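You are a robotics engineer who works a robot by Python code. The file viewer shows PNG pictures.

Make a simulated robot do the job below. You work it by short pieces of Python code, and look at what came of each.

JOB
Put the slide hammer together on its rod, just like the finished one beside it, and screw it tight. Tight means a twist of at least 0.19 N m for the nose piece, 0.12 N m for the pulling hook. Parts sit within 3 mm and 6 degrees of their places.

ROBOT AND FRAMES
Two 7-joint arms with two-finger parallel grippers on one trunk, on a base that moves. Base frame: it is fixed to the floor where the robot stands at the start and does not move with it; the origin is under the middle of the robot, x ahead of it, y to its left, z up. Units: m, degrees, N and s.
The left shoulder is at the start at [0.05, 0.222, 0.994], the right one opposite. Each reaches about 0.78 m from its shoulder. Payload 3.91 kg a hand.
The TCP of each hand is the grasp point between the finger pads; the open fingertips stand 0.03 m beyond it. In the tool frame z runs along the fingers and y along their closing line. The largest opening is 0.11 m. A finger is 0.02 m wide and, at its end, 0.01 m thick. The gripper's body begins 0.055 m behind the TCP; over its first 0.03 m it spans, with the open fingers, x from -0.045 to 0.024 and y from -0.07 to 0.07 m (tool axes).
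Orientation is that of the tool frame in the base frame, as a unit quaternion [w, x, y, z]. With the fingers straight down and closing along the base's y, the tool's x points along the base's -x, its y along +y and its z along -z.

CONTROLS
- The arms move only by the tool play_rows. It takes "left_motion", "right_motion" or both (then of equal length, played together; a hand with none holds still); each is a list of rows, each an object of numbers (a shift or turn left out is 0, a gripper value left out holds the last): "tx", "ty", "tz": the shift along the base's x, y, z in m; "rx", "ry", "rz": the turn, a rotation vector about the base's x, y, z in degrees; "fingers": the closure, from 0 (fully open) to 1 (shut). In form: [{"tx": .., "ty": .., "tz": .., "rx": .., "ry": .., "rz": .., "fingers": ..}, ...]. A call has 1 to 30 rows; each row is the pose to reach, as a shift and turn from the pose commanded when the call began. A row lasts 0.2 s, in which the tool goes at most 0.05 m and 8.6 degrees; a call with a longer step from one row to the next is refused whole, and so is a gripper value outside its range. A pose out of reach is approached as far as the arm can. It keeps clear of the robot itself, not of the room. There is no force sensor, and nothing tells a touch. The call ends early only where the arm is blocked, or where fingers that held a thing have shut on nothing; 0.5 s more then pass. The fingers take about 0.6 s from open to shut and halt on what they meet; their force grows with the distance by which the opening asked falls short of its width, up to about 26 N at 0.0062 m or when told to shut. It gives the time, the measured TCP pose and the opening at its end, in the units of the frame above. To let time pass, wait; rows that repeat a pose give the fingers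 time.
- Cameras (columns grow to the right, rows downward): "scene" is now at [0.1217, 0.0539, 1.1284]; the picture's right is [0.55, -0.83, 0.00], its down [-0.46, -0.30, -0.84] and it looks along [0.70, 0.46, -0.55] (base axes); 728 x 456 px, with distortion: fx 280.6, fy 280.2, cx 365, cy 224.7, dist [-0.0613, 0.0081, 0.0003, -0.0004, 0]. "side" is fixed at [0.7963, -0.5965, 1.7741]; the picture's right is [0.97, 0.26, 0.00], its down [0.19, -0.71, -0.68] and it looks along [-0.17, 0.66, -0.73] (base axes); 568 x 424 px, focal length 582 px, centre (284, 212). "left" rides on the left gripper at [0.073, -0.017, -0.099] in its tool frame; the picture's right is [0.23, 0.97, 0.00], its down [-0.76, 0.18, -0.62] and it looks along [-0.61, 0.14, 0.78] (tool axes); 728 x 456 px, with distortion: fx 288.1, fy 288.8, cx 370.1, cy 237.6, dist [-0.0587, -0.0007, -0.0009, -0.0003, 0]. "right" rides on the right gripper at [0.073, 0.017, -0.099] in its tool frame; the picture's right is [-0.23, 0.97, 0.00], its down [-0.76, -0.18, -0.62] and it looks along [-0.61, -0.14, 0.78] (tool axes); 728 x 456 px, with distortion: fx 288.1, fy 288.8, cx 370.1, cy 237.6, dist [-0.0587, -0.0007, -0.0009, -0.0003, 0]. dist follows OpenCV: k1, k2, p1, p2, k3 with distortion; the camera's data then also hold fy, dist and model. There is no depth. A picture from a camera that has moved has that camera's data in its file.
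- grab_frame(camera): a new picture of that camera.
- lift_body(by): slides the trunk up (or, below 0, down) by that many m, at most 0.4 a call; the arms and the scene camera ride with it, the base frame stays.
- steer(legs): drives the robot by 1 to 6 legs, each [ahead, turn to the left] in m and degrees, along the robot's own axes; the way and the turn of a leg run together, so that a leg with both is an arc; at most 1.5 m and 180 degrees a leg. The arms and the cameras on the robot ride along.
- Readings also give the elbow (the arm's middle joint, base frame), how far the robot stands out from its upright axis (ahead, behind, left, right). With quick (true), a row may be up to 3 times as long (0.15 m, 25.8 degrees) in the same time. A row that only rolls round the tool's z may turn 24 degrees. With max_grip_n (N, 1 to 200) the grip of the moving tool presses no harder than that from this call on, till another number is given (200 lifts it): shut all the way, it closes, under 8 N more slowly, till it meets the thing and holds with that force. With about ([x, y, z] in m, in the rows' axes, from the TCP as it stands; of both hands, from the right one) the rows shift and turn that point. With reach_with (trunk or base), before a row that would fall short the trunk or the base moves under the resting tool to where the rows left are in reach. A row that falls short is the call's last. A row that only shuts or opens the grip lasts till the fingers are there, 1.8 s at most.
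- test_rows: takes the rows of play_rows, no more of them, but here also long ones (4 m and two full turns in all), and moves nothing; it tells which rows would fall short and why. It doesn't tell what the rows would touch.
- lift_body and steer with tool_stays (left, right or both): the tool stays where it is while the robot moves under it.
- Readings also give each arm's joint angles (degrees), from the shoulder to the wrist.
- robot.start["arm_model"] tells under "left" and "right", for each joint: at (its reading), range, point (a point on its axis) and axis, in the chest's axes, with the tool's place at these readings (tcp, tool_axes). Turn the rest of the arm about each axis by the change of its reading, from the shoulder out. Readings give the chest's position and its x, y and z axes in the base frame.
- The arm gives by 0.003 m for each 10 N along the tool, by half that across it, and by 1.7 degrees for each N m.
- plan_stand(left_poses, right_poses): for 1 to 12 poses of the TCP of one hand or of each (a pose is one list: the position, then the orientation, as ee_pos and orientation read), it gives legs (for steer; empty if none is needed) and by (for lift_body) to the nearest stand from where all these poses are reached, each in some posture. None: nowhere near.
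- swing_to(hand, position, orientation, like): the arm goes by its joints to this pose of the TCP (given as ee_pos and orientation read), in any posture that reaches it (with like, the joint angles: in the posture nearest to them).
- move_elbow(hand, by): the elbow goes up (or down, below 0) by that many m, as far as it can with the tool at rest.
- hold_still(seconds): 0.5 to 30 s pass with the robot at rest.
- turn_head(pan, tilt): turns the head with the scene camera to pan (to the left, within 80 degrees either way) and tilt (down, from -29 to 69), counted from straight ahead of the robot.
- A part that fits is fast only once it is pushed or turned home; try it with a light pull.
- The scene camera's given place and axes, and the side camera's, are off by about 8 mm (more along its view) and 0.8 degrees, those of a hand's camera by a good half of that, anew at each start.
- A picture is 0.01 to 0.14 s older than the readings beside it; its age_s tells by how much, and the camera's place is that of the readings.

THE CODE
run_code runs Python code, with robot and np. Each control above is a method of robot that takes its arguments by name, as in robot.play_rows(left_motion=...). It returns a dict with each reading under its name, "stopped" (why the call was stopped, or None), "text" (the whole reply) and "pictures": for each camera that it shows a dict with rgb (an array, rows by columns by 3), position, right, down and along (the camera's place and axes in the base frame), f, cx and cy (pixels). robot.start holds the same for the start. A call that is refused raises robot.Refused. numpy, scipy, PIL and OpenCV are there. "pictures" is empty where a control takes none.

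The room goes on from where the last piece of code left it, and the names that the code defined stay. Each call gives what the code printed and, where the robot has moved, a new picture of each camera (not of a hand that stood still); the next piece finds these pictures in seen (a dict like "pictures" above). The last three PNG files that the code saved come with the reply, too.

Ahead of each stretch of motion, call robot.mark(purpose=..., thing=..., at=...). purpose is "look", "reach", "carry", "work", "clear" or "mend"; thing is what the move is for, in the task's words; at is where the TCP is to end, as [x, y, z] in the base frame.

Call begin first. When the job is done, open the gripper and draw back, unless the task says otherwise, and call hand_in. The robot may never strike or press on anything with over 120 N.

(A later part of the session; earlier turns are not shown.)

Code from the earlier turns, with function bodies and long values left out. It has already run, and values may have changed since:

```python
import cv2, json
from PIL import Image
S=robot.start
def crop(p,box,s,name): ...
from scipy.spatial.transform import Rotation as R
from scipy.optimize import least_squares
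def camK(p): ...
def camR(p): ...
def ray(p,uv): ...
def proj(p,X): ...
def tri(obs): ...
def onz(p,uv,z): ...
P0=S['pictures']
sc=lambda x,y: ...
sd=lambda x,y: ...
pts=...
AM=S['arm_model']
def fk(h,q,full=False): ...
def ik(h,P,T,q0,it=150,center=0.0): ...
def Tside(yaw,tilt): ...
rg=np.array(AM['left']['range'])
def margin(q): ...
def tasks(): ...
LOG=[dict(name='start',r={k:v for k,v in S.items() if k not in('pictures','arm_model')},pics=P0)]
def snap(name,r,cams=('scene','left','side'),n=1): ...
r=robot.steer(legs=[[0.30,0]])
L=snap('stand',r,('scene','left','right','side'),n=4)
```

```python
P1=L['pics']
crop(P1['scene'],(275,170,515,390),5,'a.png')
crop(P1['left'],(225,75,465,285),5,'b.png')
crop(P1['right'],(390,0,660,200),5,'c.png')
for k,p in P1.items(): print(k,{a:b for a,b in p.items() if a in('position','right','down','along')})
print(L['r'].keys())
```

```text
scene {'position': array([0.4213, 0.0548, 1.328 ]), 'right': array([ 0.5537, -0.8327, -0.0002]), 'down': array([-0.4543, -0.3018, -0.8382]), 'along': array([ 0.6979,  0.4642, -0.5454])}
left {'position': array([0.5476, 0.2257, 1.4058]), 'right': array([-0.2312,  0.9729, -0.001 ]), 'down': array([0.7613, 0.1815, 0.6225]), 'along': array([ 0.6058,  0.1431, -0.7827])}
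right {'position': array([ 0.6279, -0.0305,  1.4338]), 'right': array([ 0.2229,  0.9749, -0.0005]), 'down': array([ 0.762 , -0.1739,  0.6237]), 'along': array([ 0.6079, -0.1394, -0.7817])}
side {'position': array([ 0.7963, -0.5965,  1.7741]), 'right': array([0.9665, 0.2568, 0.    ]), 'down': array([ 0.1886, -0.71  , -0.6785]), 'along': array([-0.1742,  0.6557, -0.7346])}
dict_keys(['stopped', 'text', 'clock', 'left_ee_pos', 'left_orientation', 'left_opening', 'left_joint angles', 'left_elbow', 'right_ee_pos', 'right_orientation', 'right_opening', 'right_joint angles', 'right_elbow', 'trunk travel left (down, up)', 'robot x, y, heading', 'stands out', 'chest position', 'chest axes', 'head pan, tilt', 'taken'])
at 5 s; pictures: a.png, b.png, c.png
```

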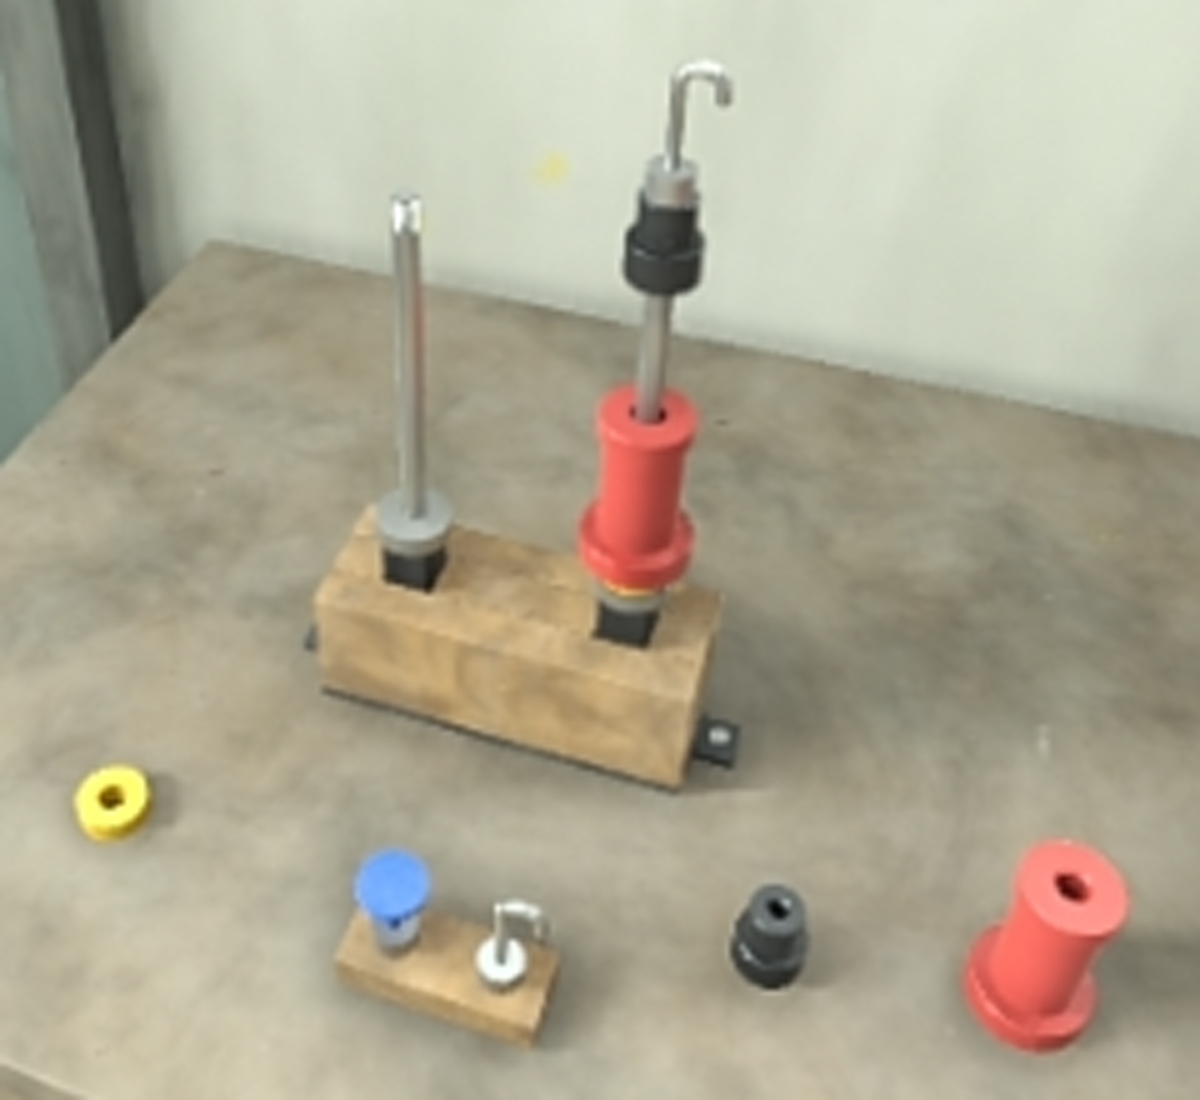

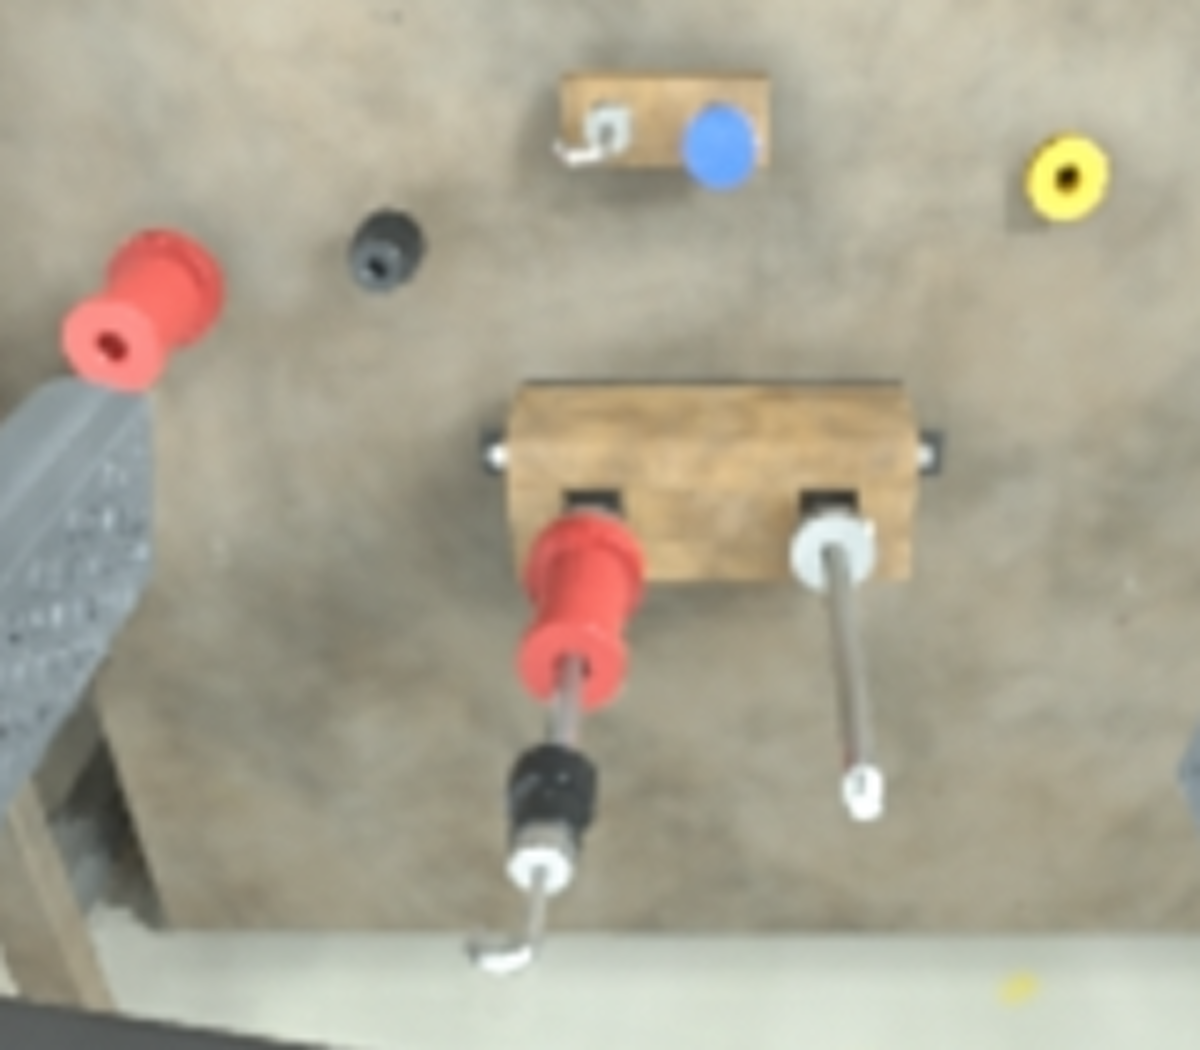

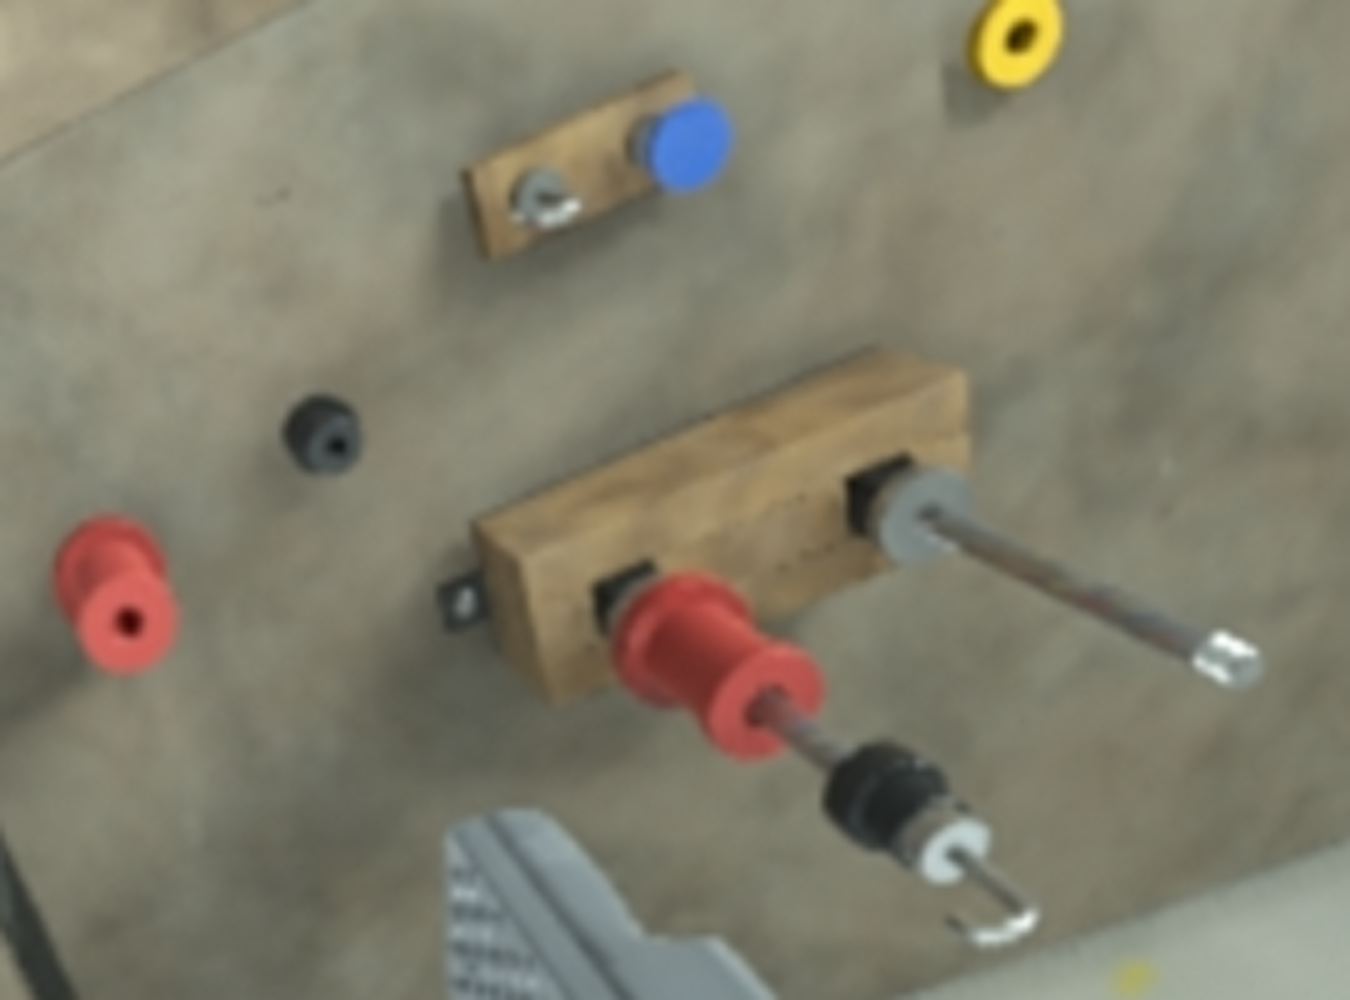

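```python
def Q2R(q): return R.from_quat([q[1],q[2],q[3],q[0]]).as_matrix()
def R2Q(T):
    q=R.from_matrix(T).as_quat(); return [float(q[3]),float(q[0]),float(q[1]),float(q[2])]
for l in LOG:
    r=l['r']; T=Q2R(r['left_orientation']); p=l['pics']['left']
    print(l['name'],r['clock'],r['left_ee_pos'],r['left_orientation'],T.T@(p['position']-np.array(r['left_ee_pos'])),r['chest position']); print(camR(p)@T)
def Z(box0,s): return lambda x,y:(box0[0]+(x+.5)/s-.5,box0[1]+(y+.5)/s-.5)
OBS=[] # (logidx,cam,name,uv,sigma)
def add(i,c,f,d,s=0.4):
    for k,v in d.items(): OBS.append((i,c,k,f(*v),s))
for k,(a,b) in pts.items():
    if k=='tablecorner': continue
    OBS.append((0,'scene',k,a,0.4)); OBS.append((0,'side',k,b,0.4))
add(0,'left',Z((210,200),4),dict(ringtop=(794,268),blue=(514,299),hookbase=(430,262)))
add(0,'right',Z((400,140),4),dict(ringtop=(903,164),nosetop=(341,443),rodtop=(1040,841)))
add(2,'scene',Z((275,170),5),dict(ringtop=(111,796),blue=(393,883),hookbase=(501,959),nosetop=(779,908),wtop=(1072,887),rodtop=(405,201),collar=(414,513),mwtop=(647,414),mhookbase=(672,166),blockcorner=(694,704),blockbot=(679,786)))
add(2,'left',Z((225,75),5),dict(ringtop=(1067,178),blue=(720,146),hookbase=(607,129),nosetop=(377,266),wtop=(112,344),rodtop=(864,805),collar=(833,553),mwtop=(572,666),mhookbase=(540,869),blockbot=(523,386)))
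add(2,'right',Z((390,0),5),dict(ringtop=(1020,37),blue=(689,145),nosetop=(335,444),wtop=(128,622),rodtop=(1242,667),collar=(928,516),mwtop=(762,702),mhookbase=(954,850),blockbot=(472,525),blockcorner=(524,556)))
CAMS=['scene','side','left','right']
PRI={'scene':(0.006,0.6),'side':(0.006,0.6),'left':(0.003,0.35),'right':(0.003,0.35)}
def corr(p,m,v=None):
    q=dict(p); Rc=camR(p)
    pos=np.asarray(p['position'])+Rc.T@m[:3]; Rn=cv2.Rodrigues(np.asarray(m[3:6],float))[0]@Rc
    if v is not None:
        pos=pos+v[:3]; Rn=Rn@cv2.Rodrigues(np.asarray(v[3:6],float))[0].T
    q['position']=pos; q['right'],q['down'],q['along']=Rn
    return q
def BA():
    names=sorted({o[2] for o in OBS}); views=sorted({(o[0],o[1]) for o in OBS})
    X0=[tri([(LOG[o[0]]['pics'][o[1]],o[3]) for o in OBS if o[2]==n])[0] for n in names]
    x0=np.r_[np.zeros(24+6*len(views)),np.ravel(X0)]
    def un(x): return dict(zip(CAMS,x[:24].reshape(4,6))),dict(zip(views,x[24:24+6*len(views)].reshape(-1,6))),dict(zip(names,x[24+6*len(views):].reshape(-1,3)))
    def res(x):
        M,V,X=un(x); out=[]
        for v in views:
            p=corr(LOG[v[0]]['pics'][v[1]],M[v[1]],V[v]); oo=[o for o in OBS if (o[0],o[1])==v]
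            out.append(((np.atleast_2d(proj(p,[X[o[2]] for o in oo]))-[o[3] for o in oo])/np.array([[o[4]] for o in oo])).ravel())
        for v in views: out.append(V[v]/np.r_[[0.0006]*3,[np.radians(0.06)]*3])
        for c in CAMS: out.append(M[c]/np.r_[[PRI[c][0]]*3,[np.radians(PRI[c][1])]*3])
        return np.concatenate(out)
    s=least_squares(res,x0,x_scale=0.001); M,V,X=un(s.x)
    sd_=np.sqrt(np.diag(np.linalg.inv(s.jac.T@s.jac))); Ms,_,Xs=un(sd_)
    print('rms',np.sqrt(np.mean(s.fun[:2*len(OBS)]**2)))
    for c in CAMS: print(c,M[c][:3]*1e3,np.degrees(M[c][3:]),'+-',Ms[c][:3]*1e3)
    for n in names: print(n,X[n],Xs[n]*1e3)
    return M,V,X
M,V,X=BA()
```

```text
start 0.0 [0.3221, 0.2423, 1.1066] [0.0, 0.0, 1.0, 0.0] [ 0.0726 -0.017  -0.099 ] [-0.0003, 0.0, 0.9933]
[[ 0.2265  0.974   0.0002]
 [-0.7627  0.1775 -0.6219]
 [-0.6058  0.1407  0.7831]]
lifted 3.0 [0.3227, 0.2421, 1.307] [0.0, 0.0, 1.0, 0.0] [ 0.074  -0.0167 -0.0993] [0.0005, -0.0003, 1.1933]
[[ 0.2266  0.974   0.0006]
 [-0.7627  0.1779 -0.6218]
 [-0.6057  0.1405  0.7832]]
stand 5.4 [0.622, 0.2445, 1.3074] [0.001, -0.002, 1.0, 0.0] [ 0.0743 -0.0185 -0.0985] [0.2994, -0.0001, 1.194]
[[ 0.2273  0.9738  0.0005]
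 [-0.7633  0.1785 -0.6209]
 [-0.6048  0.1407  0.7839]]
rms 0.5958818663024538
scene [ 5.4441  7.9336 17.7319] [ 1.0551 -0.348  -0.6775] +- [2.8386 2.8335 2.3997]
side [ 0.4574  4.5838 -1.418 ] [ 0.3848 -0.2323 -0.7049] +- [4.0297 4.0586 3.3649]
left [1.5278 0.6152 1.0273] [ 0.4905 -0.1231 -0.1856] +- [2.27   2.2763 2.2223]
right [-1.9226  0.2266 -6.2441] [-0.2337 -0.2351  0.2527] +- [2.2394 2.1926 2.1367]
blockbot [0.8442 0.1948 0.7234] [2.9485 3.3106 2.9471]
blockcorner [0.841  0.1941 0.7931] [2.8161 3.1541 2.8364]
blue [0.6999 0.2623 0.778 ] [2.8122 2.9787 2.6789]
collar [0.8438 0.3481 0.8297] [2.8832 3.1622 2.9515]
hookbase [0.7105 0.2152 0.749 ] [2.858  3.0487 2.7144]
mhookbase [0.8682 0.2404 1.0457] [2.4765 2.6736 2.5701]
mwtop [0.8681 0.2405 0.9232] [2.6328 2.911  2.7111]
nosetop [0.7882 0.1252 0.7579] [2.8103 3.1036 2.7   ]
ringtop [0.6876 0.4198 0.7315] [3.0551 3.1911 2.9176]
rodtop [0.8431 0.3477 1.0103] [2.5978 2.7638 2.706 ]
wtop [0.8309 0.023  0.8016] [2.714  3.0689 2.7132]
at 5 s; pictures: none, as the robot has not moved
```

```python
CH=np.array([0.2994,0,1.194])
q_now=np.array(L['r']['left_joint angles'])
Tg=Tside(10,35)
Ppre=np.array([0.6876,0.4198,0.72])+np.array([-0.06*np.cos(np.radians(10)),-0.06*np.sin(np.radians(10)),0.13])
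for q0 in ([-5,60,-40,115,-25,-48,-63],[-10,85,-45,115,-25,-48,-63],[-25,45,-15,115,-25,-48,-63]):
    q,e=ik('left',Ppre-CH,Tg,q0); print(np.round(q),e)
    for s in np.linspace(0,1,9):
        p,t,pp,_=fk('left',q_now+(q-q_now)*s,True); print('   ',np.round(p+CH,3),np.round(t[:,2],2),np.round(pp[3]+CH,2))
crop(P1['left'],(130,130,290,290),6,'a.png')
crop(P1['left'],(440,180,600,340),6,'b.png')
```

```text
[-22.  92. -41. 124. -37. -49. -52.] 1.1318596338508451e-05
    [0.622 0.243 1.308] [-0. -0. -1.] [0.41 0.42 1.41]
    [0.672 0.25  1.253] [ 0.09 -0.24 -0.97] [0.41 0.44 1.39]
    [0.715 0.264 1.197] [ 0.22 -0.41 -0.89] [0.41 0.46 1.36]
    [0.746 0.284 1.139] [ 0.37 -0.51 -0.78] [0.41 0.48 1.34]
    [0.762 0.31  1.079] [ 0.53 -0.51 -0.68] [0.4  0.49 1.31]
    [0.76  0.339 1.017] [ 0.68 -0.43 -0.6 ] [0.4  0.5  1.28]
    [0.737 0.367 0.955] [ 0.78 -0.27 -0.56] [0.39 0.51 1.25]
    [0.692 0.392 0.897] [ 0.83 -0.07 -0.55] [0.38 0.52 1.22]
    [0.629 0.409 0.85 ] [ 0.81  0.14 -0.57] [0.36 0.52 1.19]
[-15.  92. -47. 124. -37. -49. -52.] 8.585583572459304e-07
    [0.622 0.243 1.308] [-0. -0. -1.] [0.41 0.42 1.41]
    [0.672 0.253 1.254] [ 0.09 -0.23 -0.97] [0.41 0.44 1.39]
    [0.714 0.27  1.2  ] [ 0.23 -0.41 -0.89] [0.4  0.46 1.37]
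    [0.744 0.293 1.142] [ 0.39 -0.49 -0.78] [0.4  0.48 1.34]
    [0.76  0.32  1.082] [ 0.55 -0.49 -0.68] [0.4  0.49 1.31]
    [0.758 0.349 1.019] [ 0.69 -0.41 -0.6 ] [0.39 0.51 1.28]
    [0.735 0.376 0.957] [ 0.79 -0.26 -0.55] [0.38 0.51 1.25]
    [0.691 0.397 0.898] [ 0.83 -0.07 -0.55] [0.37 0.52 1.22]
    [0.629 0.409 0.85 ] [ 0.81  0.14 -0.57] [0.36 0.52 1.19]
[-66.  79.  10. 124. -33. -42. -67.] 5.406607522925807e-05
    [0.622 0.243 1.308] [-0. -0. -1.] [0.41 0.42 1.41]
    [0.671 0.233 1.248] [ 0.04 -0.28 -0.96] [0.42 0.44 1.38]
    [0.71  0.227 1.191] [ 0.13 -0.51 -0.85] [0.43 0.47 1.34]
    [0.741 0.231 1.136] [ 0.27 -0.65 -0.71] [0.44 0.49 1.3 ]
    [0.76  0.247 1.08 ] [ 0.44 -0.69 -0.58] [0.43 0.5  1.26]
    [0.763 0.277 1.02 ] [ 0.63 -0.6  -0.49] [0.41 0.51 1.23]
    [0.745 0.317 0.958] [ 0.78 -0.42 -0.47] [0.38 0.52 1.19]
    [0.701 0.364 0.899] [ 0.85 -0.16 -0.51] [0.35 0.52 1.17]
    [0.629 0.409 0.85 ] [ 0.81  0.14 -0.57] [0.31 0.52 1.16]
at 5 s; pictures: a.png, b.png
```

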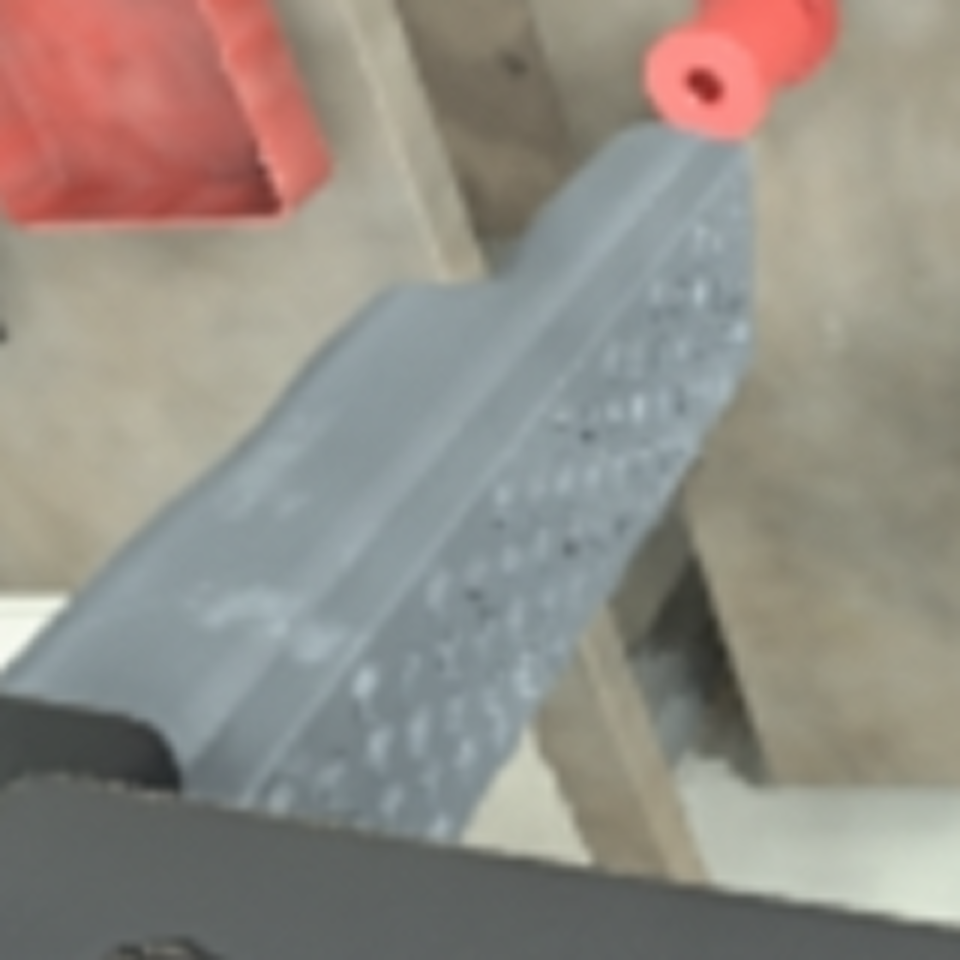

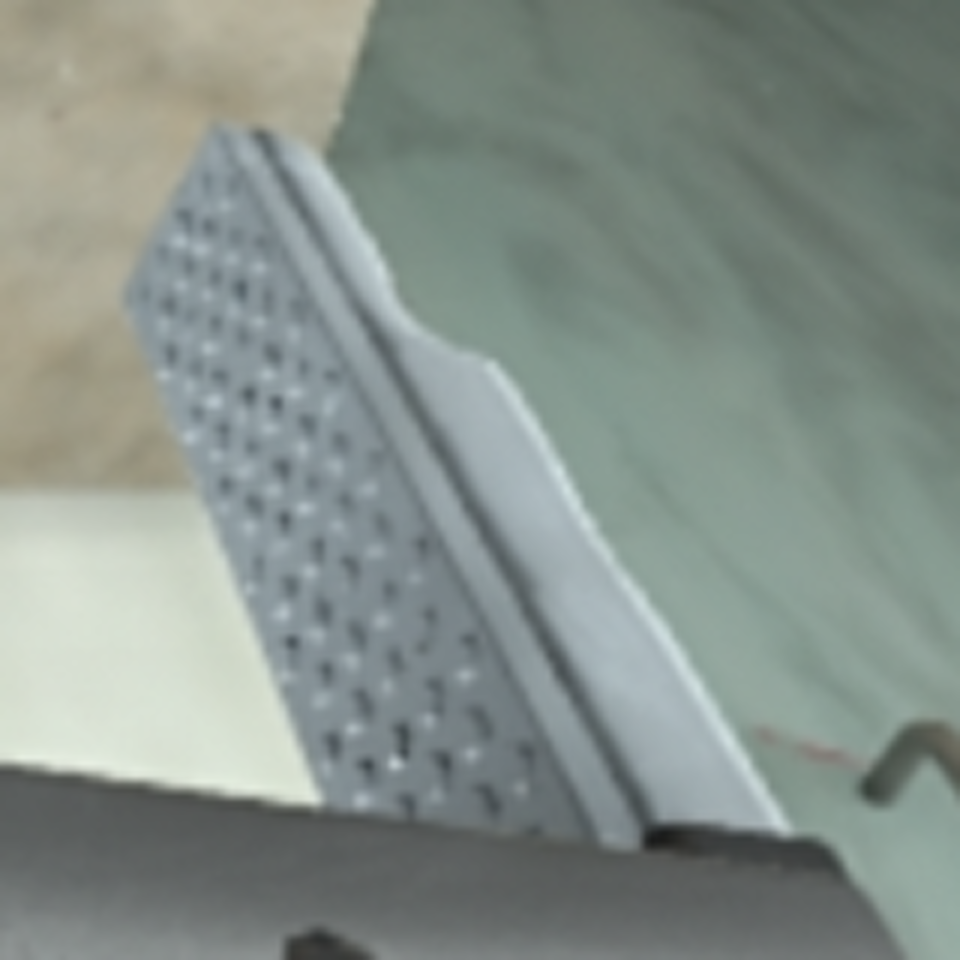

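```python
def boxpts(x,y,z,n=0.008):
    g=[np.linspace(a,b,max(2,int(np.ceil((b-a)/n))+1)) for a,b in(x,y,z)]
    return np.array(np.meshgrid(*g)).reshape(3,-1).T
def handpts(op):
    h=op/2
    return np.r_[boxpts((-.01,.01),(h,h+.01),(0,.03),.005),boxpts((-.01,.01),(-h-.01,-h),(0,.03),.005),boxpts((-.011,.011),(h,h+.015),(-.055,0),.005),boxpts((-.011,.011),(-h-.015,-h),(-.055,0),.005),
      boxpts((-.045,.024),(-.07,.07),(-.125,-.055)),boxpts((.055,.095),(-.037,.003),(-.125,-.082)),boxpts((-.045,.045),(-.045,.045),(-.235,-.125),.015)]
OB={'rod':('c',0.8435,0.348,0.006,0.79,1.011),'collar':('c',0.8435,0.348,0.019,0.79,0.83),'mw':('c',0.868,0.2405,0.026,0.79,0.924),'mtop':('c',0.868,0.2405,0.015,0.79,1.046),'mhook':('c',0.870,0.232,0.012,0.79,1.088),
 'weight':('c',0.831,0.023,0.026,0.72,0.802),'nose':('c',0.788,0.125,0.015,0.72,0.758),'hook':('c',0.712,0.209,0.016,0.72,0.792),'blue':('c',0.70,0.262,0.016,0.72,0.779),'block':('b',0.856,0.294,0.036,0.095,0.793)}
def clear(P,T,op,skip=()):
    W=P+handpts(op)@T.T; out={'table':W[:,2].min()-0.72}
    for k,o in OB.items():
        if k in skip: continue
        if o[0]=='c':
            dr=np.hypot(W[:,0]-o[1],W[:,1]-o[2])-o[3]; dz=W[:,2]-o[5]; D=np.c_[dr,dz]
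        else:
            a=np.radians(13); d=W[:,:2]-o[1:3]; D=np.c_[np.abs(d@[np.cos(a),np.sin(a)])-o[3],np.abs(d@[-np.sin(a),np.cos(a)])-o[4],W[:,2]-o[5]]
        out[k]=(np.linalg.norm(np.maximum(D,0),axis=1)+np.minimum(D.max(1),0)).min()
    return out
def minclear(poses,op,skip=()):
    cs=[clear(P,T,op,skip) for P,T in poses]
    return {k:round(float(min(c[k] for c in cs)),3) for k in cs[0] if min(c[k] for c in cs)<0.12}
for Ppre,yaw,tilt in [(np.array([0.629,0.409,0.85]),10,35),(np.array([0.65,0.41,0.95]),10,35),(np.array([0.64,0.42,0.90]),20,45),(np.array([0.63,0.42,0.90]),10,50),(np.array([0.64,0.41,0.93]),10,50)]:
    q,e=ik('left',Ppre-CH,Tside(yaw,tilt),[0,85,-55,115,-25,-48,-63]); print(Ppre,np.round(q),round(e,4))
    print(minclear([(fk('left',q_now+(q-q_now)*s)[0]+CH,fk('left',q_now+(q-q_now)*s)[1]) for s in np.linspace(0,1,30)],0.11))
```

```text
[0.629 0.409 0.85 ] [ -5.  92. -58. 124. -37. -48. -53.] 0.0
{'table': 0.105, 'rod': 0.043, 'mtop': 0.099, 'mhook': 0.085, 'blue': 0.092}
[0.65 0.41 0.95] [  3. 109. -53. 136. -21. -44. -55.] 0.0
{'rod': 0.067, 'mtop': 0.1, 'mhook': 0.084}
[0.64 0.42 0.9 ] [  3. 100. -51. 132.  -0. -48. -69.] 0.0
{'rod': 0.063, 'mtop': 0.107, 'mhook': 0.091}
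[0.63 0.42 0.9 ] [  1. 107. -51. 131.   0. -34. -72.] 0.0
{'rod': 0.058, 'mtop': 0.098, 'mhook': 0.084}
[0.64 0.41 0.93] [  3. 110. -47. 134.  10. -34. -77.] 0.0
{'rod': 0.066, 'mtop': 0.101, 'mhook': 0.085}
at 5 s; pictures: none, as the robot has not moved
```

```python
Ppre=np.array([0.64,0.42,0.90]); Tpre=Tside(20,45)
q,e=ik('left',Ppre-CH,Tpre,[0,85,-55,115,-25,-48,-63])
robot.mark(purpose='reach',thing='yellow ring',at=[0.670,0.417,0.747])
r=robot.swing_to(hand='left',position=Ppre.tolist(),orientation=R2Q(Tpre),like=q.tolist()); print(r['text'])
CMD=[Ppre.copy(),Tpre.copy()]
L=snap('ringpre',r,n=3); L['cmd']=(CMD[0].copy(),CMD[1].copy())
crop(L['pics']['left'],(250,0,650,280),3,'a.png')
```

```text
clock: 9.3
left_ee_pos: [0.6403, 0.4205, 0.9005]
left_orientation: [-0.065, 0.911, 0.159, 0.376]
left_opening: 0.1097
left_joint angles: [3.1, 100.3, -50.6, 132.1, 0.6, -47.8, -69.7]
left_elbow: [0.3576, 0.5188, 1.2304]
right_ee_pos: [0.7007, -0.0455, 1.3338]
right_orientation: [-0.001, -0.001, 1.0, 0.0]
right_opening: 0.1099
right_joint angles: [132.1, 12.6, -87.6, 66.0, -54.4, 115.3, -117.5]
right_elbow: [0.5694, -0.2631, 1.3901]
trunk travel left (down, up): [-0.435, 0.047]
robot x, y, heading: [0.3028, 0.0012, 0.5]
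stands out: [0.446, 0.293, 0.583, 0.331]
chest position: [0.2997, 0.0013, 1.191]
chest axes: [[1.0, 0.0038, 0.0], [-0.0038, 1.0, 0.0001], [0.0, -0.0001, 1.0]]
head pan, tilt: [33.4, 33.0]
at 9 s; pictures: scene, left, side, a.png
```

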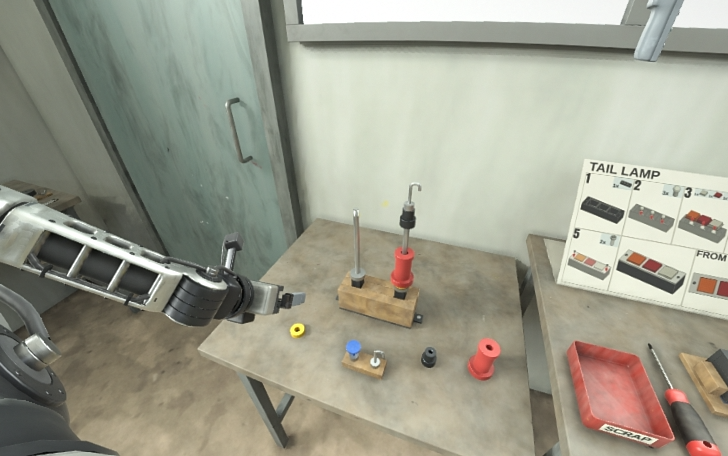

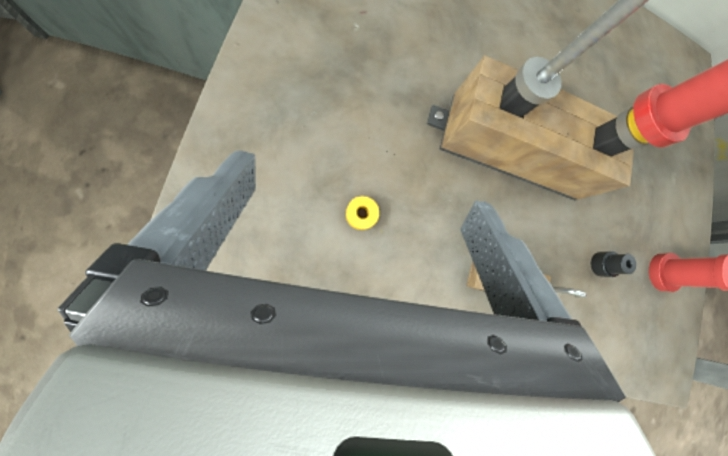

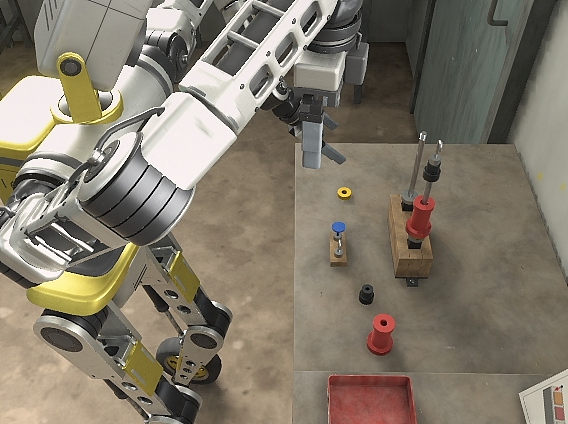

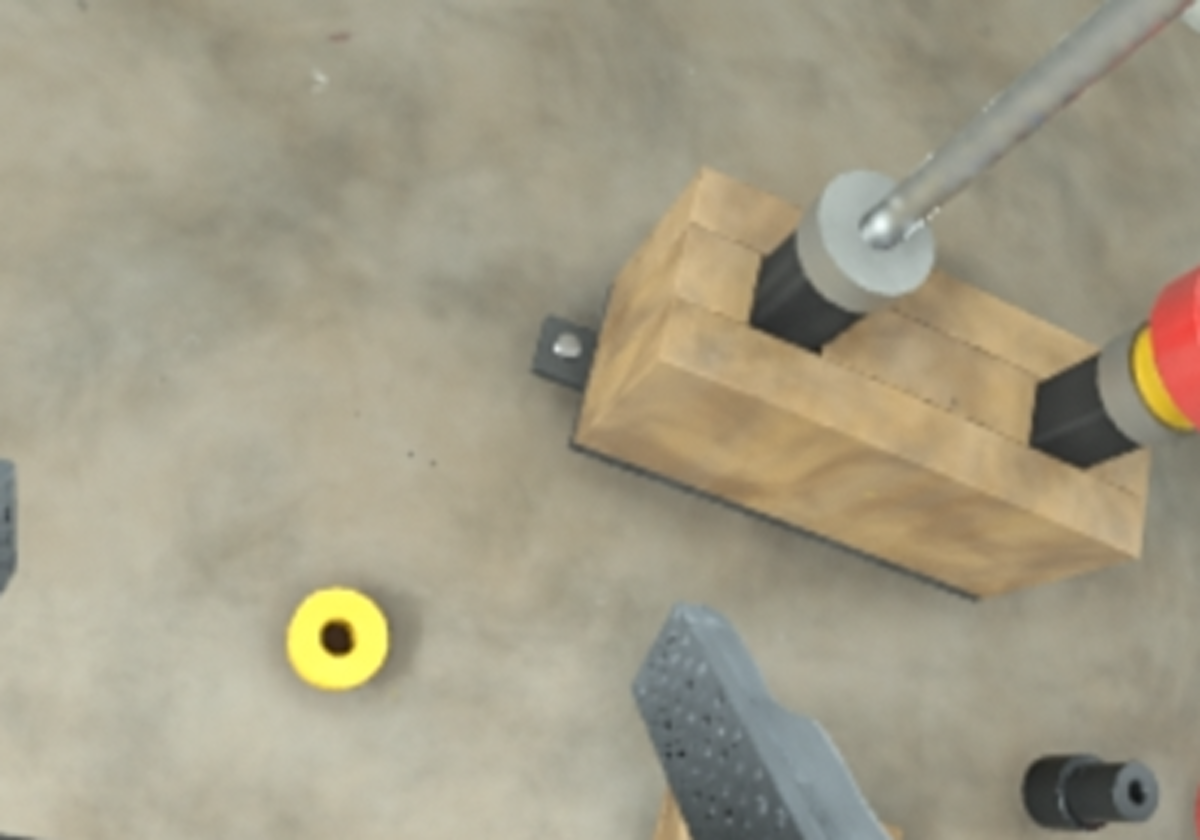

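```python
add(3,'left',Z((250,0),3),dict(ringtop=(337.5,638),collar=(876,233),nosetop=(1136,791),blockcorner=(1139,557),blockbot=(980,598)))
M,V,X=BA()
# nominal mount
def mounts():
    a=[];b=[]
    for l in LOG:
        r=l['r']; T=Q2R(r['left_orientation']); p=l['pics']['left']
        a.append(T.T@(p['position']-np.array(r['left_ee_pos']))); b.append(camR(p)@T)
    return np.array(a),R.from_matrix(np.array(b))
a,b=mounts(); print(a,np.degrees((b*b.mean().inv()).as_rotvec()))
NOM=dict(P0['left']); NOM['position']=np.array([0.073,-0.017,-0.099]); NOM['right'],NOM['down'],NOM['along']=b.mean().as_matrix(); print(b.mean().as_matrix())
pc=corr(NOM,M['left'])
for uv,y in [((254.6,152.9),-.055),((254.9,189.9),-.055),((475.9,200.4),.055),((460.4,229.3),.055)]:
    o,v=ray(pc,uv); print(o+v*(y-o[1])/v[1])
crop(L['pics']['left'],(215,135,275,215),10,'a.png')
crop(L['pics']['left'],(450,190,510,260),10,'b.png')
crop(L['pics']['left'],(548,60,728,310),5,'c.png')
```

```text
rms 0.6083118334858456
scene [ 4.7029  9.2047 16.3823] [ 1.1682 -0.3865 -0.66  ] +- [2.3165 2.4431 2.0335]
side [ 0.9034  4.6399 -1.3309] [ 0.4257 -0.0958 -0.8049] +- [3.9361 3.8806 3.1711]
left [ 1.924  -0.1809  1.0534] [ 0.2929 -0.025  -0.1831] +- [1.291  1.4837 2.0648]
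right [-2.634  -0.6165 -6.5915] [-0.3375 -0.1626  0.3317] +- [1.8168 1.7849 2.0593]
blockbot [0.841  0.193  0.7227] [1.367  0.8842 2.3911]
blockcorner [0.8392 0.1933 0.7913] [1.3316 0.8887 2.2342]
blue [0.6973 0.2611 0.7767] [1.2114 0.787  2.3403]
collar [0.8411 0.3466 0.8283] [1.3595 0.8535 2.1838]
hookbase [0.7079 0.2139 0.7478] [1.2984 0.8447 2.3958]
mhookbase [0.8664 0.2396 1.0441] [1.4047 0.8731 2.0949]
mwtop [0.866  0.2395 0.9217] [1.3728 0.8805 2.2332]
nosetop [0.7857 0.1239 0.7568] [1.2858 0.8743 2.2978]
ringtop [0.6849 0.4185 0.7301] [1.212  0.7616 2.4743]
rodtop [0.8412 0.3469 1.0086] [1.3953 0.901  2.1569]
wtop [0.8285 0.0217 0.8005] [1.409  1.0459 2.3174]
[[ 0.0726 -0.017  -0.099 ]
 [ 0.074  -0.0167 -0.0993]
 [ 0.0743 -0.0185 -0.0985]
 [ 0.0722 -0.0154 -0.0987]] [[ 0.0101  0.022  -0.0069]
 [ 0.0012  0.0348  0.0135]
 [-0.0628  0.009   0.0406]
 [ 0.0515 -0.0658 -0.0472]]
[[ 0.2268  0.9739 -0.    ]
 [-0.7628  0.1776 -0.6218]
 [-0.6056  0.1411  0.7832]]
[ 0.0108 -0.055   0.0285]
[-0.0088 -0.055   0.0282]
[0.0107 0.055  0.0272]
[-0.0084  0.055   0.0275]
at 9 s; pictures: a.png, b.png, c.png
```

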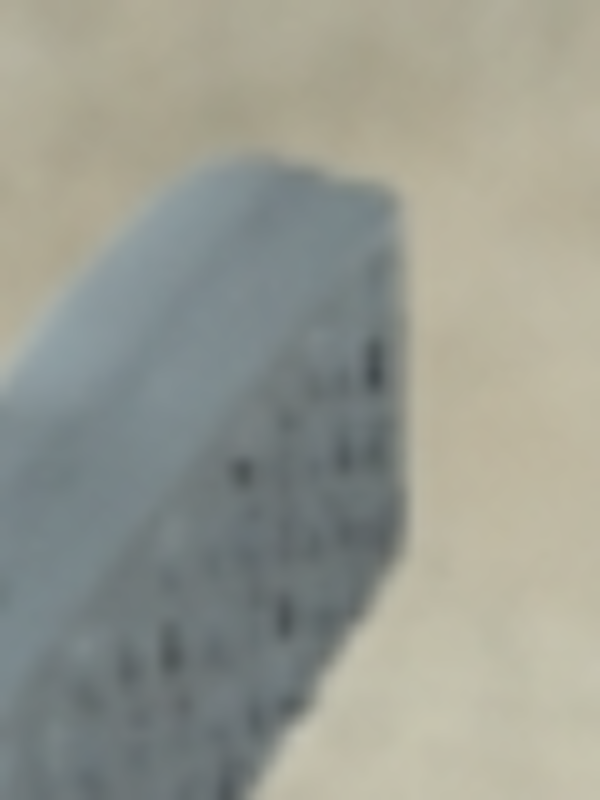

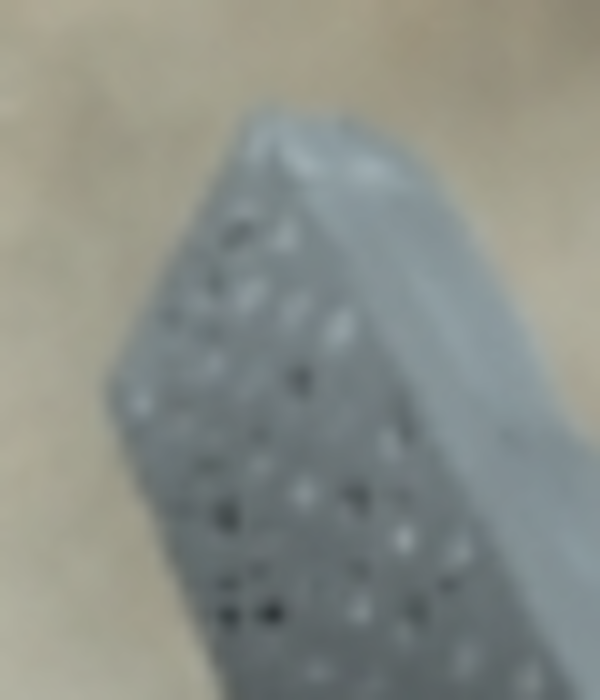

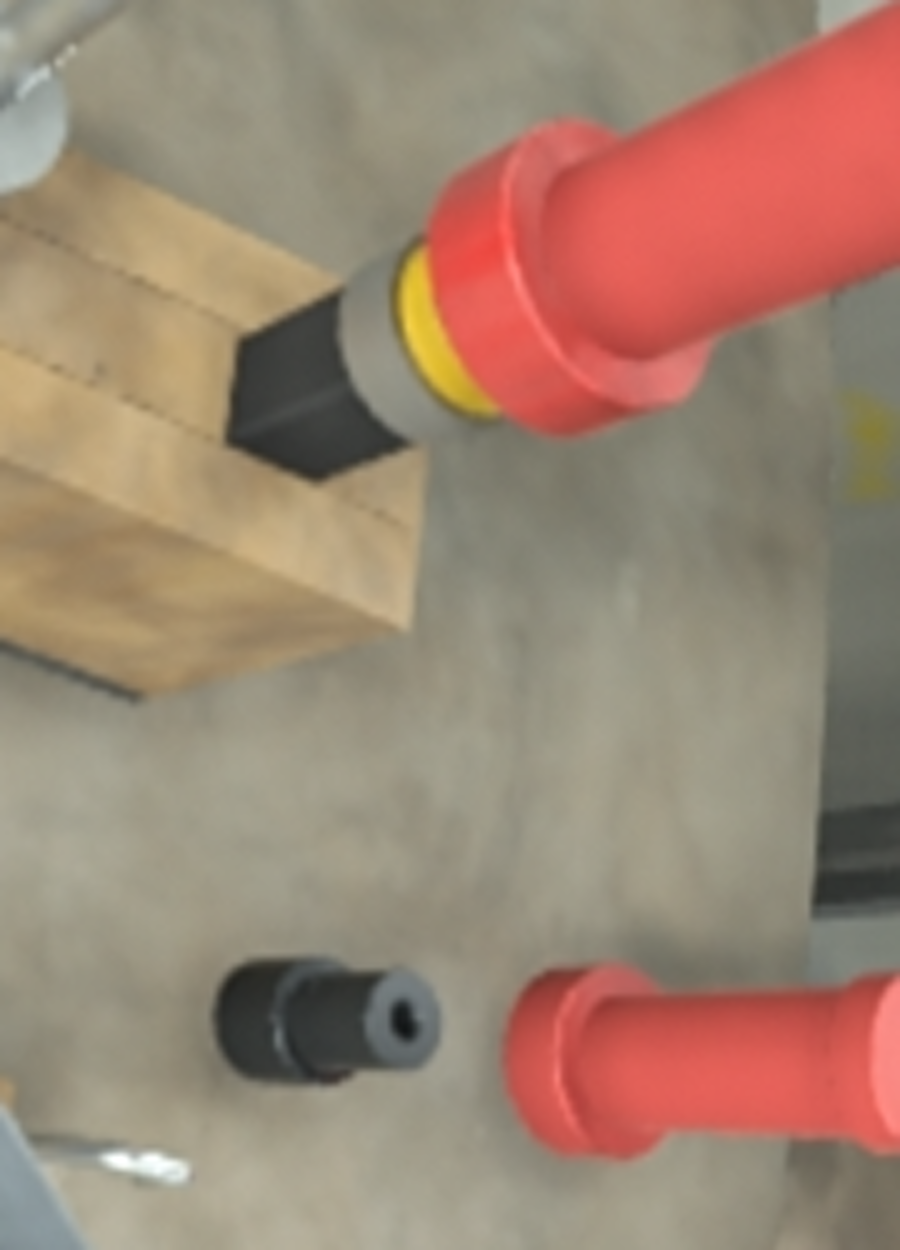

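```python
from scipy.ndimage import map_coordinates, gaussian_filter1d
def toolpose(i):
    l=LOG[i]; r=l['r']; p=l['pics']['left']
    Ts=[Q2R(r['left_orientation']),camR(p).T@camR(NOM)]
    T=R.from_matrix(np.array(Ts)).mean().as_matrix()
    P=0.85*np.array(r['left_ee_pos'])+0.15*(p['position']-T@NOM['position'])
    return P,T
PAR={};SIG={};PRIOR={}
def par(n,v,s=None):
    PAR[n]=np.atleast_1d(np.array(v,float)); PRIOR[n]=PAR[n].copy(); SIG[n]=np.broadcast_to(0.05 if s is None else s,PAR[n].shape).astype(float)
for c in CAMS:
    par('m_'+c,np.zeros(6),np.r_[[PRI[c][0]]*2,PRI[c][0]*1.8,[np.radians(PRI[c][1])]*3]); PAR['m_'+c]=M[c].copy()
for k in X: par(k,X[k])
par('fw',0.01,0.0005); par('fz',0.0295,0.001); par('fh',0.055,0.0002)
TP={}
def tp(i,A=None):
    A=A or PAR
    if i not in TP: TP[i]=toolpose(i)
    k='v%d_left'%i
    if k not in PAR: par(k,np.zeros(6),np.r_[[0.0003]*3,[np.radians(0.045)]*3])
    v=A.get(k,PAR[k]); P,T=TP[i]
    return P+v[:3],cv2.Rodrigues(v[3:])[0]@T
def cam(i,c,A=None):
    A=A or PAR
    if c=='tool': return corr(NOM,A['m_left'])
    if c=='left':
        P,T=tp(i,A); q=corr(NOM,A['m_left']); q['position']=P+T@q['position']
        for a in('right','down','along'): q[a]=T@q[a]
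        q['rgb']=LOG[i]['pics']['left']['rgb']; return q
    if c=='side': return corr(LOG[i]['pics'][c],A['m_side'])
    k='v%d_%s'%(i,c)
    if k not in PAR: par(k,np.zeros(6),np.r_[[0.0009]*3,[np.radians(0.06)]*3])
    return corr(LOG[i]['pics'][c],A['m_'+c],A.get(k,PAR[k]))
def undist(p,uv):
    K,d=camK(p); n=cv2.undistortPointsIter(np.asarray(uv,float).reshape(-1,1,2),K,d,None,None,(3,100,1e-10))[:,0]
    v=np.c_[n,np.ones(len(n))]; return v/np.linalg.norm(v,axis=1)[:,None]
TERMS={}
def t_point(i,c,name,uv,s=0.4,key=None):
    f=(lambda A:A[name]) if isinstance(name,str) else name
    cam(i,c); TERMS[key or (i,c,name)]=lambda A:(proj(cam(i,c,A),f(A))-np.array(uv))/s
def t_circle(key,i,c,f,uv,s=0.3,neff=6):
    n=undist(cam(i,c),uv); w=np.sqrt(min(1,neff/len(n)))/s
    def g(A):
        p=cam(i,c,A); C,ax,rad=f(A); v=n@np.array([p['right'],p['down'],p['along']]); o=p['position']
        t=((C-o)@ax)/(v@ax); Q=o+v*t[:,None]-C; rr=np.linalg.norm(Q,axis=1); er=Q/rr[:,None]
        m=np.cross(v,np.cross(ax,er)); m/=np.linalg.norm(m,axis=1)[:,None]
        return (rr-rad)*np.abs((m*er).sum(1))*p['f']/t*w
    TERMS[key]=g
def t_cyl(key,i,c,f,uv,s=0.3,neff=4):
    n=undist(cam(i,c),uv); w=np.sqrt(min(1,neff/len(n)))/s
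    def g(A):
        p=cam(i,c,A); C,ax,rad=f(A); v=n@np.array([p['right'],p['down'],p['along']]); o=p['position']
        m=np.cross(v,ax); sn=np.linalg.norm(m,axis=1); d=np.abs(m@(C-o))/sn
        t=np.linalg.norm(np.cross(C-o,ax))/sn
        return (d-rad)*p['f']/t*w
    TERMS[key]=g
for o in OBS: t_point(o[0],o[1],o[2],o[3],o[4])
za=Z((215,135),10); zb=Z((450,190),10)
for j,(uv,sx,sy) in enumerate([(za(403,190),1,-1),(za(408,552),-1,-1),(zb(258,105),1,1),(zb(103,397),-1,1)]):
    t_point(0,'tool',(lambda sx,sy:lambda A:np.r_[sx*A['fw'],sy*A['fh'],A['fz']])(sx,sy),uv,0.4,key=('fc',j))
class Rec(dict):
    def __getitem__(s,k): s.used.add(k); return dict.__getitem__(s,k)
    def get(s,k,d=None): s.used.add(k); return dict.get(s,k,d)
COV={}
def solve(it=5,show=()):
    names=list(PAR); off=np.cumsum([0]+[len(PAR[n]) for n in names]); ix={n:slice(off[j],off[j+1]) for j,n in enumerate(names)}; N=off[-1]
    for _ in range(it):
        sg=np.concatenate([SIG[n] for n in names]); H=np.diag(1/sg**2); g=np.concatenate([PAR[n]-PRIOR[n] for n in names])/sg**2; chi={}
        for k,f in TERMS.items():
            A=Rec(PAR); A.used=set(); r0=np.atleast_1d(f(A)); cols=[];J=[]
            for n in A.used:
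                for j in range(len(PAR[n])):
                    B=dict(PAR); B[n]=PAR[n].copy(); B[n][j]+=1e-6; J.append((np.atleast_1d(f(B))-r0)/1e-6); cols.append(ix[n].start+j)
            J=np.array(J).T; w=np.ones(len(r0))
            if len(r0)>8:
                sc_=max(2.5*np.median(np.abs(r0)),1e-6); w=1/(1+(r0/sc_/1.5)**4)
            H[np.ix_(cols,cols)]+=J.T@(J*w[:,None]); g[cols]+=J.T@(r0*w); chi[k]=float((w*r0**2).sum())
        dx=-np.linalg.solve(H,g)
        for n in names: PAR[n]=PAR[n]+dx[ix[n]]
    s=np.sqrt(np.diag(np.linalg.inv(H)))
    for n in names: COV[n]=s[ix[n]]
    print('chi',round(sum(chi.values()),1),[(k,round(v,1)) for k,v in sorted(chi.items(),key=lambda kv:-kv[1])[:4]])
    for n in show: print(n,np.round(PAR[n]*1e3,2),'+-',np.round(COV[n]*1e3,2))
def edges(img,uv,nrm,w=2.5,thr=6,chan=None):
    ts=np.arange(-w-1,w+1.01,0.1); im=img.astype(np.float32); out=[]
    for p,n in zip(uv,nrm):
        q=p+ts[:,None]*n
        if q.min()<1 or q[:,0].max()>im.shape[1]-2 or q[:,1].max()>im.shape[0]-2: continue
        pr=np.stack([map_coordinates(im[:,:,k],[q[:,1],q[:,0]],order=1) for k in range(3)],1)
        g=gaussian_filter1d(pr,6,axis=0,order=1,mode='nearest')*10
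        m=np.linalg.norm(g,axis=1) if chan is None else -(g@np.array(chan,float))
        j=10+np.argmax(m[10:-10])
        if j<=10 or j>=len(ts)-11 or m[j]<thr: continue
        out.append(q[j])
    return np.array(out).reshape(-1,2)
def basis(p,C,ax):
    e1=p['position']-C; e1=e1-ax*(e1@ax); e1/=np.linalg.norm(e1); return e1,np.cross(ax,e1)
def circ_uv(p,C,ax,rad,ang):
    e1,e2=basis(p,C,ax); a=np.radians(ang)[:,None]
    return np.atleast_2d(proj(p,C+rad*(np.cos(a)*e1+np.sin(a)*e2)))
def circ_edges(p,C,ax,rad,arcs=((0,360),),step=4,**kw):
    ang=np.concatenate([np.arange(a,b,step) for a,b in arcs]).astype(float)  # 0 = side toward camera
    uv=circ_uv(p,C,ax,rad,ang); t=circ_uv(p,C,ax,rad,ang+.1)-uv; n=np.c_[t[:,1],-t[:,0]]; n/=np.linalg.norm(n,axis=1)[:,None]
    n*=np.sign(((uv-proj(p,C))*n).sum(1))[:,None]
    return edges(p['rgb'],uv,n,**kw)
def cyl_uv(p,C,ax,rad,hs,sgn):
    e1,e2=basis(p,C,ax); d=(p['position']-C)@e1; c=rad/d
    return np.atleast_2d(proj(p,C+rad*(c*e1+sgn*np.sqrt(1-c*c)*e2)+np.asarray(hs)[:,None]*ax))
def cyl_edges(p,C,ax,rad,h0,h1,n=30,sides=(1,-1),**kw):
    hs=np.linspace(h0,h1,n); out=[]
    for sg in sides:
        uv=cyl_uv(p,C,ax,rad,hs,sg); t=cyl_uv(p,C,ax,rad,hs+1e-4,sg)-uv; nn=np.c_[t[:,1],-t[:,0]]; nn/=np.linalg.norm(nn,axis=1)[:,None]
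        nn*=np.sign(((uv-cyl_uv(p,C,ax,rad,hs,-sg))*nn).sum(1))[:,None]
        out.append(edges(p['rgb'],uv,nn,**kw))
    return np.concatenate(out)
def show(p,box,s,name,dots=(),lines=(),gain=1):
    x0,y0,x1,y1=box; im=p['rgb'][y0:y1,x0:x1]
    if gain!=1: im=(255*(im/255.)**(1/gain)).astype(np.uint8)
    c=cv2.resize(im,None,fx=s,fy=s,interpolation=cv2.INTER_CUBIC)
    f=lambda uv:np.round(((np.asarray(uv).reshape(-1,2)-[x0,y0]+.5)*s-.5)*16).astype(np.int32)
    for l in lines: cv2.polylines(c,[f(l)],False,(0,255,255),1,cv2.LINE_AA,4)
    for d in dots:
        for q in f(d): cv2.circle(c,tuple(int(a) for a in q),24,(255,0,255),-1,cv2.LINE_AA,4)
    Image.fromarray(c).save(name)
UP=np.array([0,0,1.]); ALL=np.arange(0,361,5.)
par('ring_r',0.017); par('ring_h',0.006); par('collar_r',0.019)
p=cam(3,'left')
e1=circ_edges(p,PAR['ringtop'],UP,0.017); e2=circ_edges(p,PAR['ringtop'],UP,0.006); e3=circ_edges(p,PAR['collar'],UP,0.0185,thr=3)
t_circle('ring3',3,'left',lambda A:(A['ringtop'],UP,A['ring_r']),e1); t_circle('ringh3',3,'left',lambda A:(A['ringtop'],UP,A['ring_h']),e2); t_circle('col3',3,'left',lambda A:(A['collar'],UP,A['collar_r']),e3)
solve(show=['m_left','fw','fz','ringtop','ring_r','ring_h','collar','collar_r','rodtop','blockbot','blockcorner','wtop','mwtop','nosetop','mhookbase','hookbase'])
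p=cam(3,'left'); show(p,(320,30,620,250),4,'a.png',[e1,e2,e3])
```

```text
chi 62.0 [('ring3', 6.6), ((2, 'scene', 'blockcorner'), 4.9), ((0, 'side', 'blockbot'), 3.3), ((2, 'scene', 'blockbot'), 3.1)]
m_left [ 1.35 -0.09  2.28  3.94 -2.21 -1.56] +- [0.24 0.71 0.88 1.4  1.18 1.34]
fw [9.69] +- [0.12]
fz [29.35] +- [0.88]
ringtop [685.45 420.22 728.5 ] +- [0.67 0.35 1.58]
ring_r [17.49] +- [0.16]
ring_h [6.15] +- [0.15]
collar [842.21 348.33 827.53] +- [0.94 0.48 1.18]
collar_r [19.] +- [0.18]
rodtop [ 841.9   348.49 1008.24] +- [1.06 0.73 1.33]
blockbot [842.34 194.38 721.58] +- [0.94 0.67 1.41]
blockcorner [840.49 194.64 790.39] +- [0.91 0.68 1.24]
wtop [830.07  22.85 799.3 ] +- [1.05 0.88 1.48]
mwtop [867.07 241.07 921.01] +- [1.02 0.7  1.38]
nosetop [786.99 125.03 755.79] +- [0.85 0.7  1.28]
mhookbase [ 867.4   241.24 1043.71] +- [1.09 0.68 1.27]
hookbase [708.99 215.23 746.31] +- [0.92 0.68 1.52]
at 9 s; pictures: a.png
```

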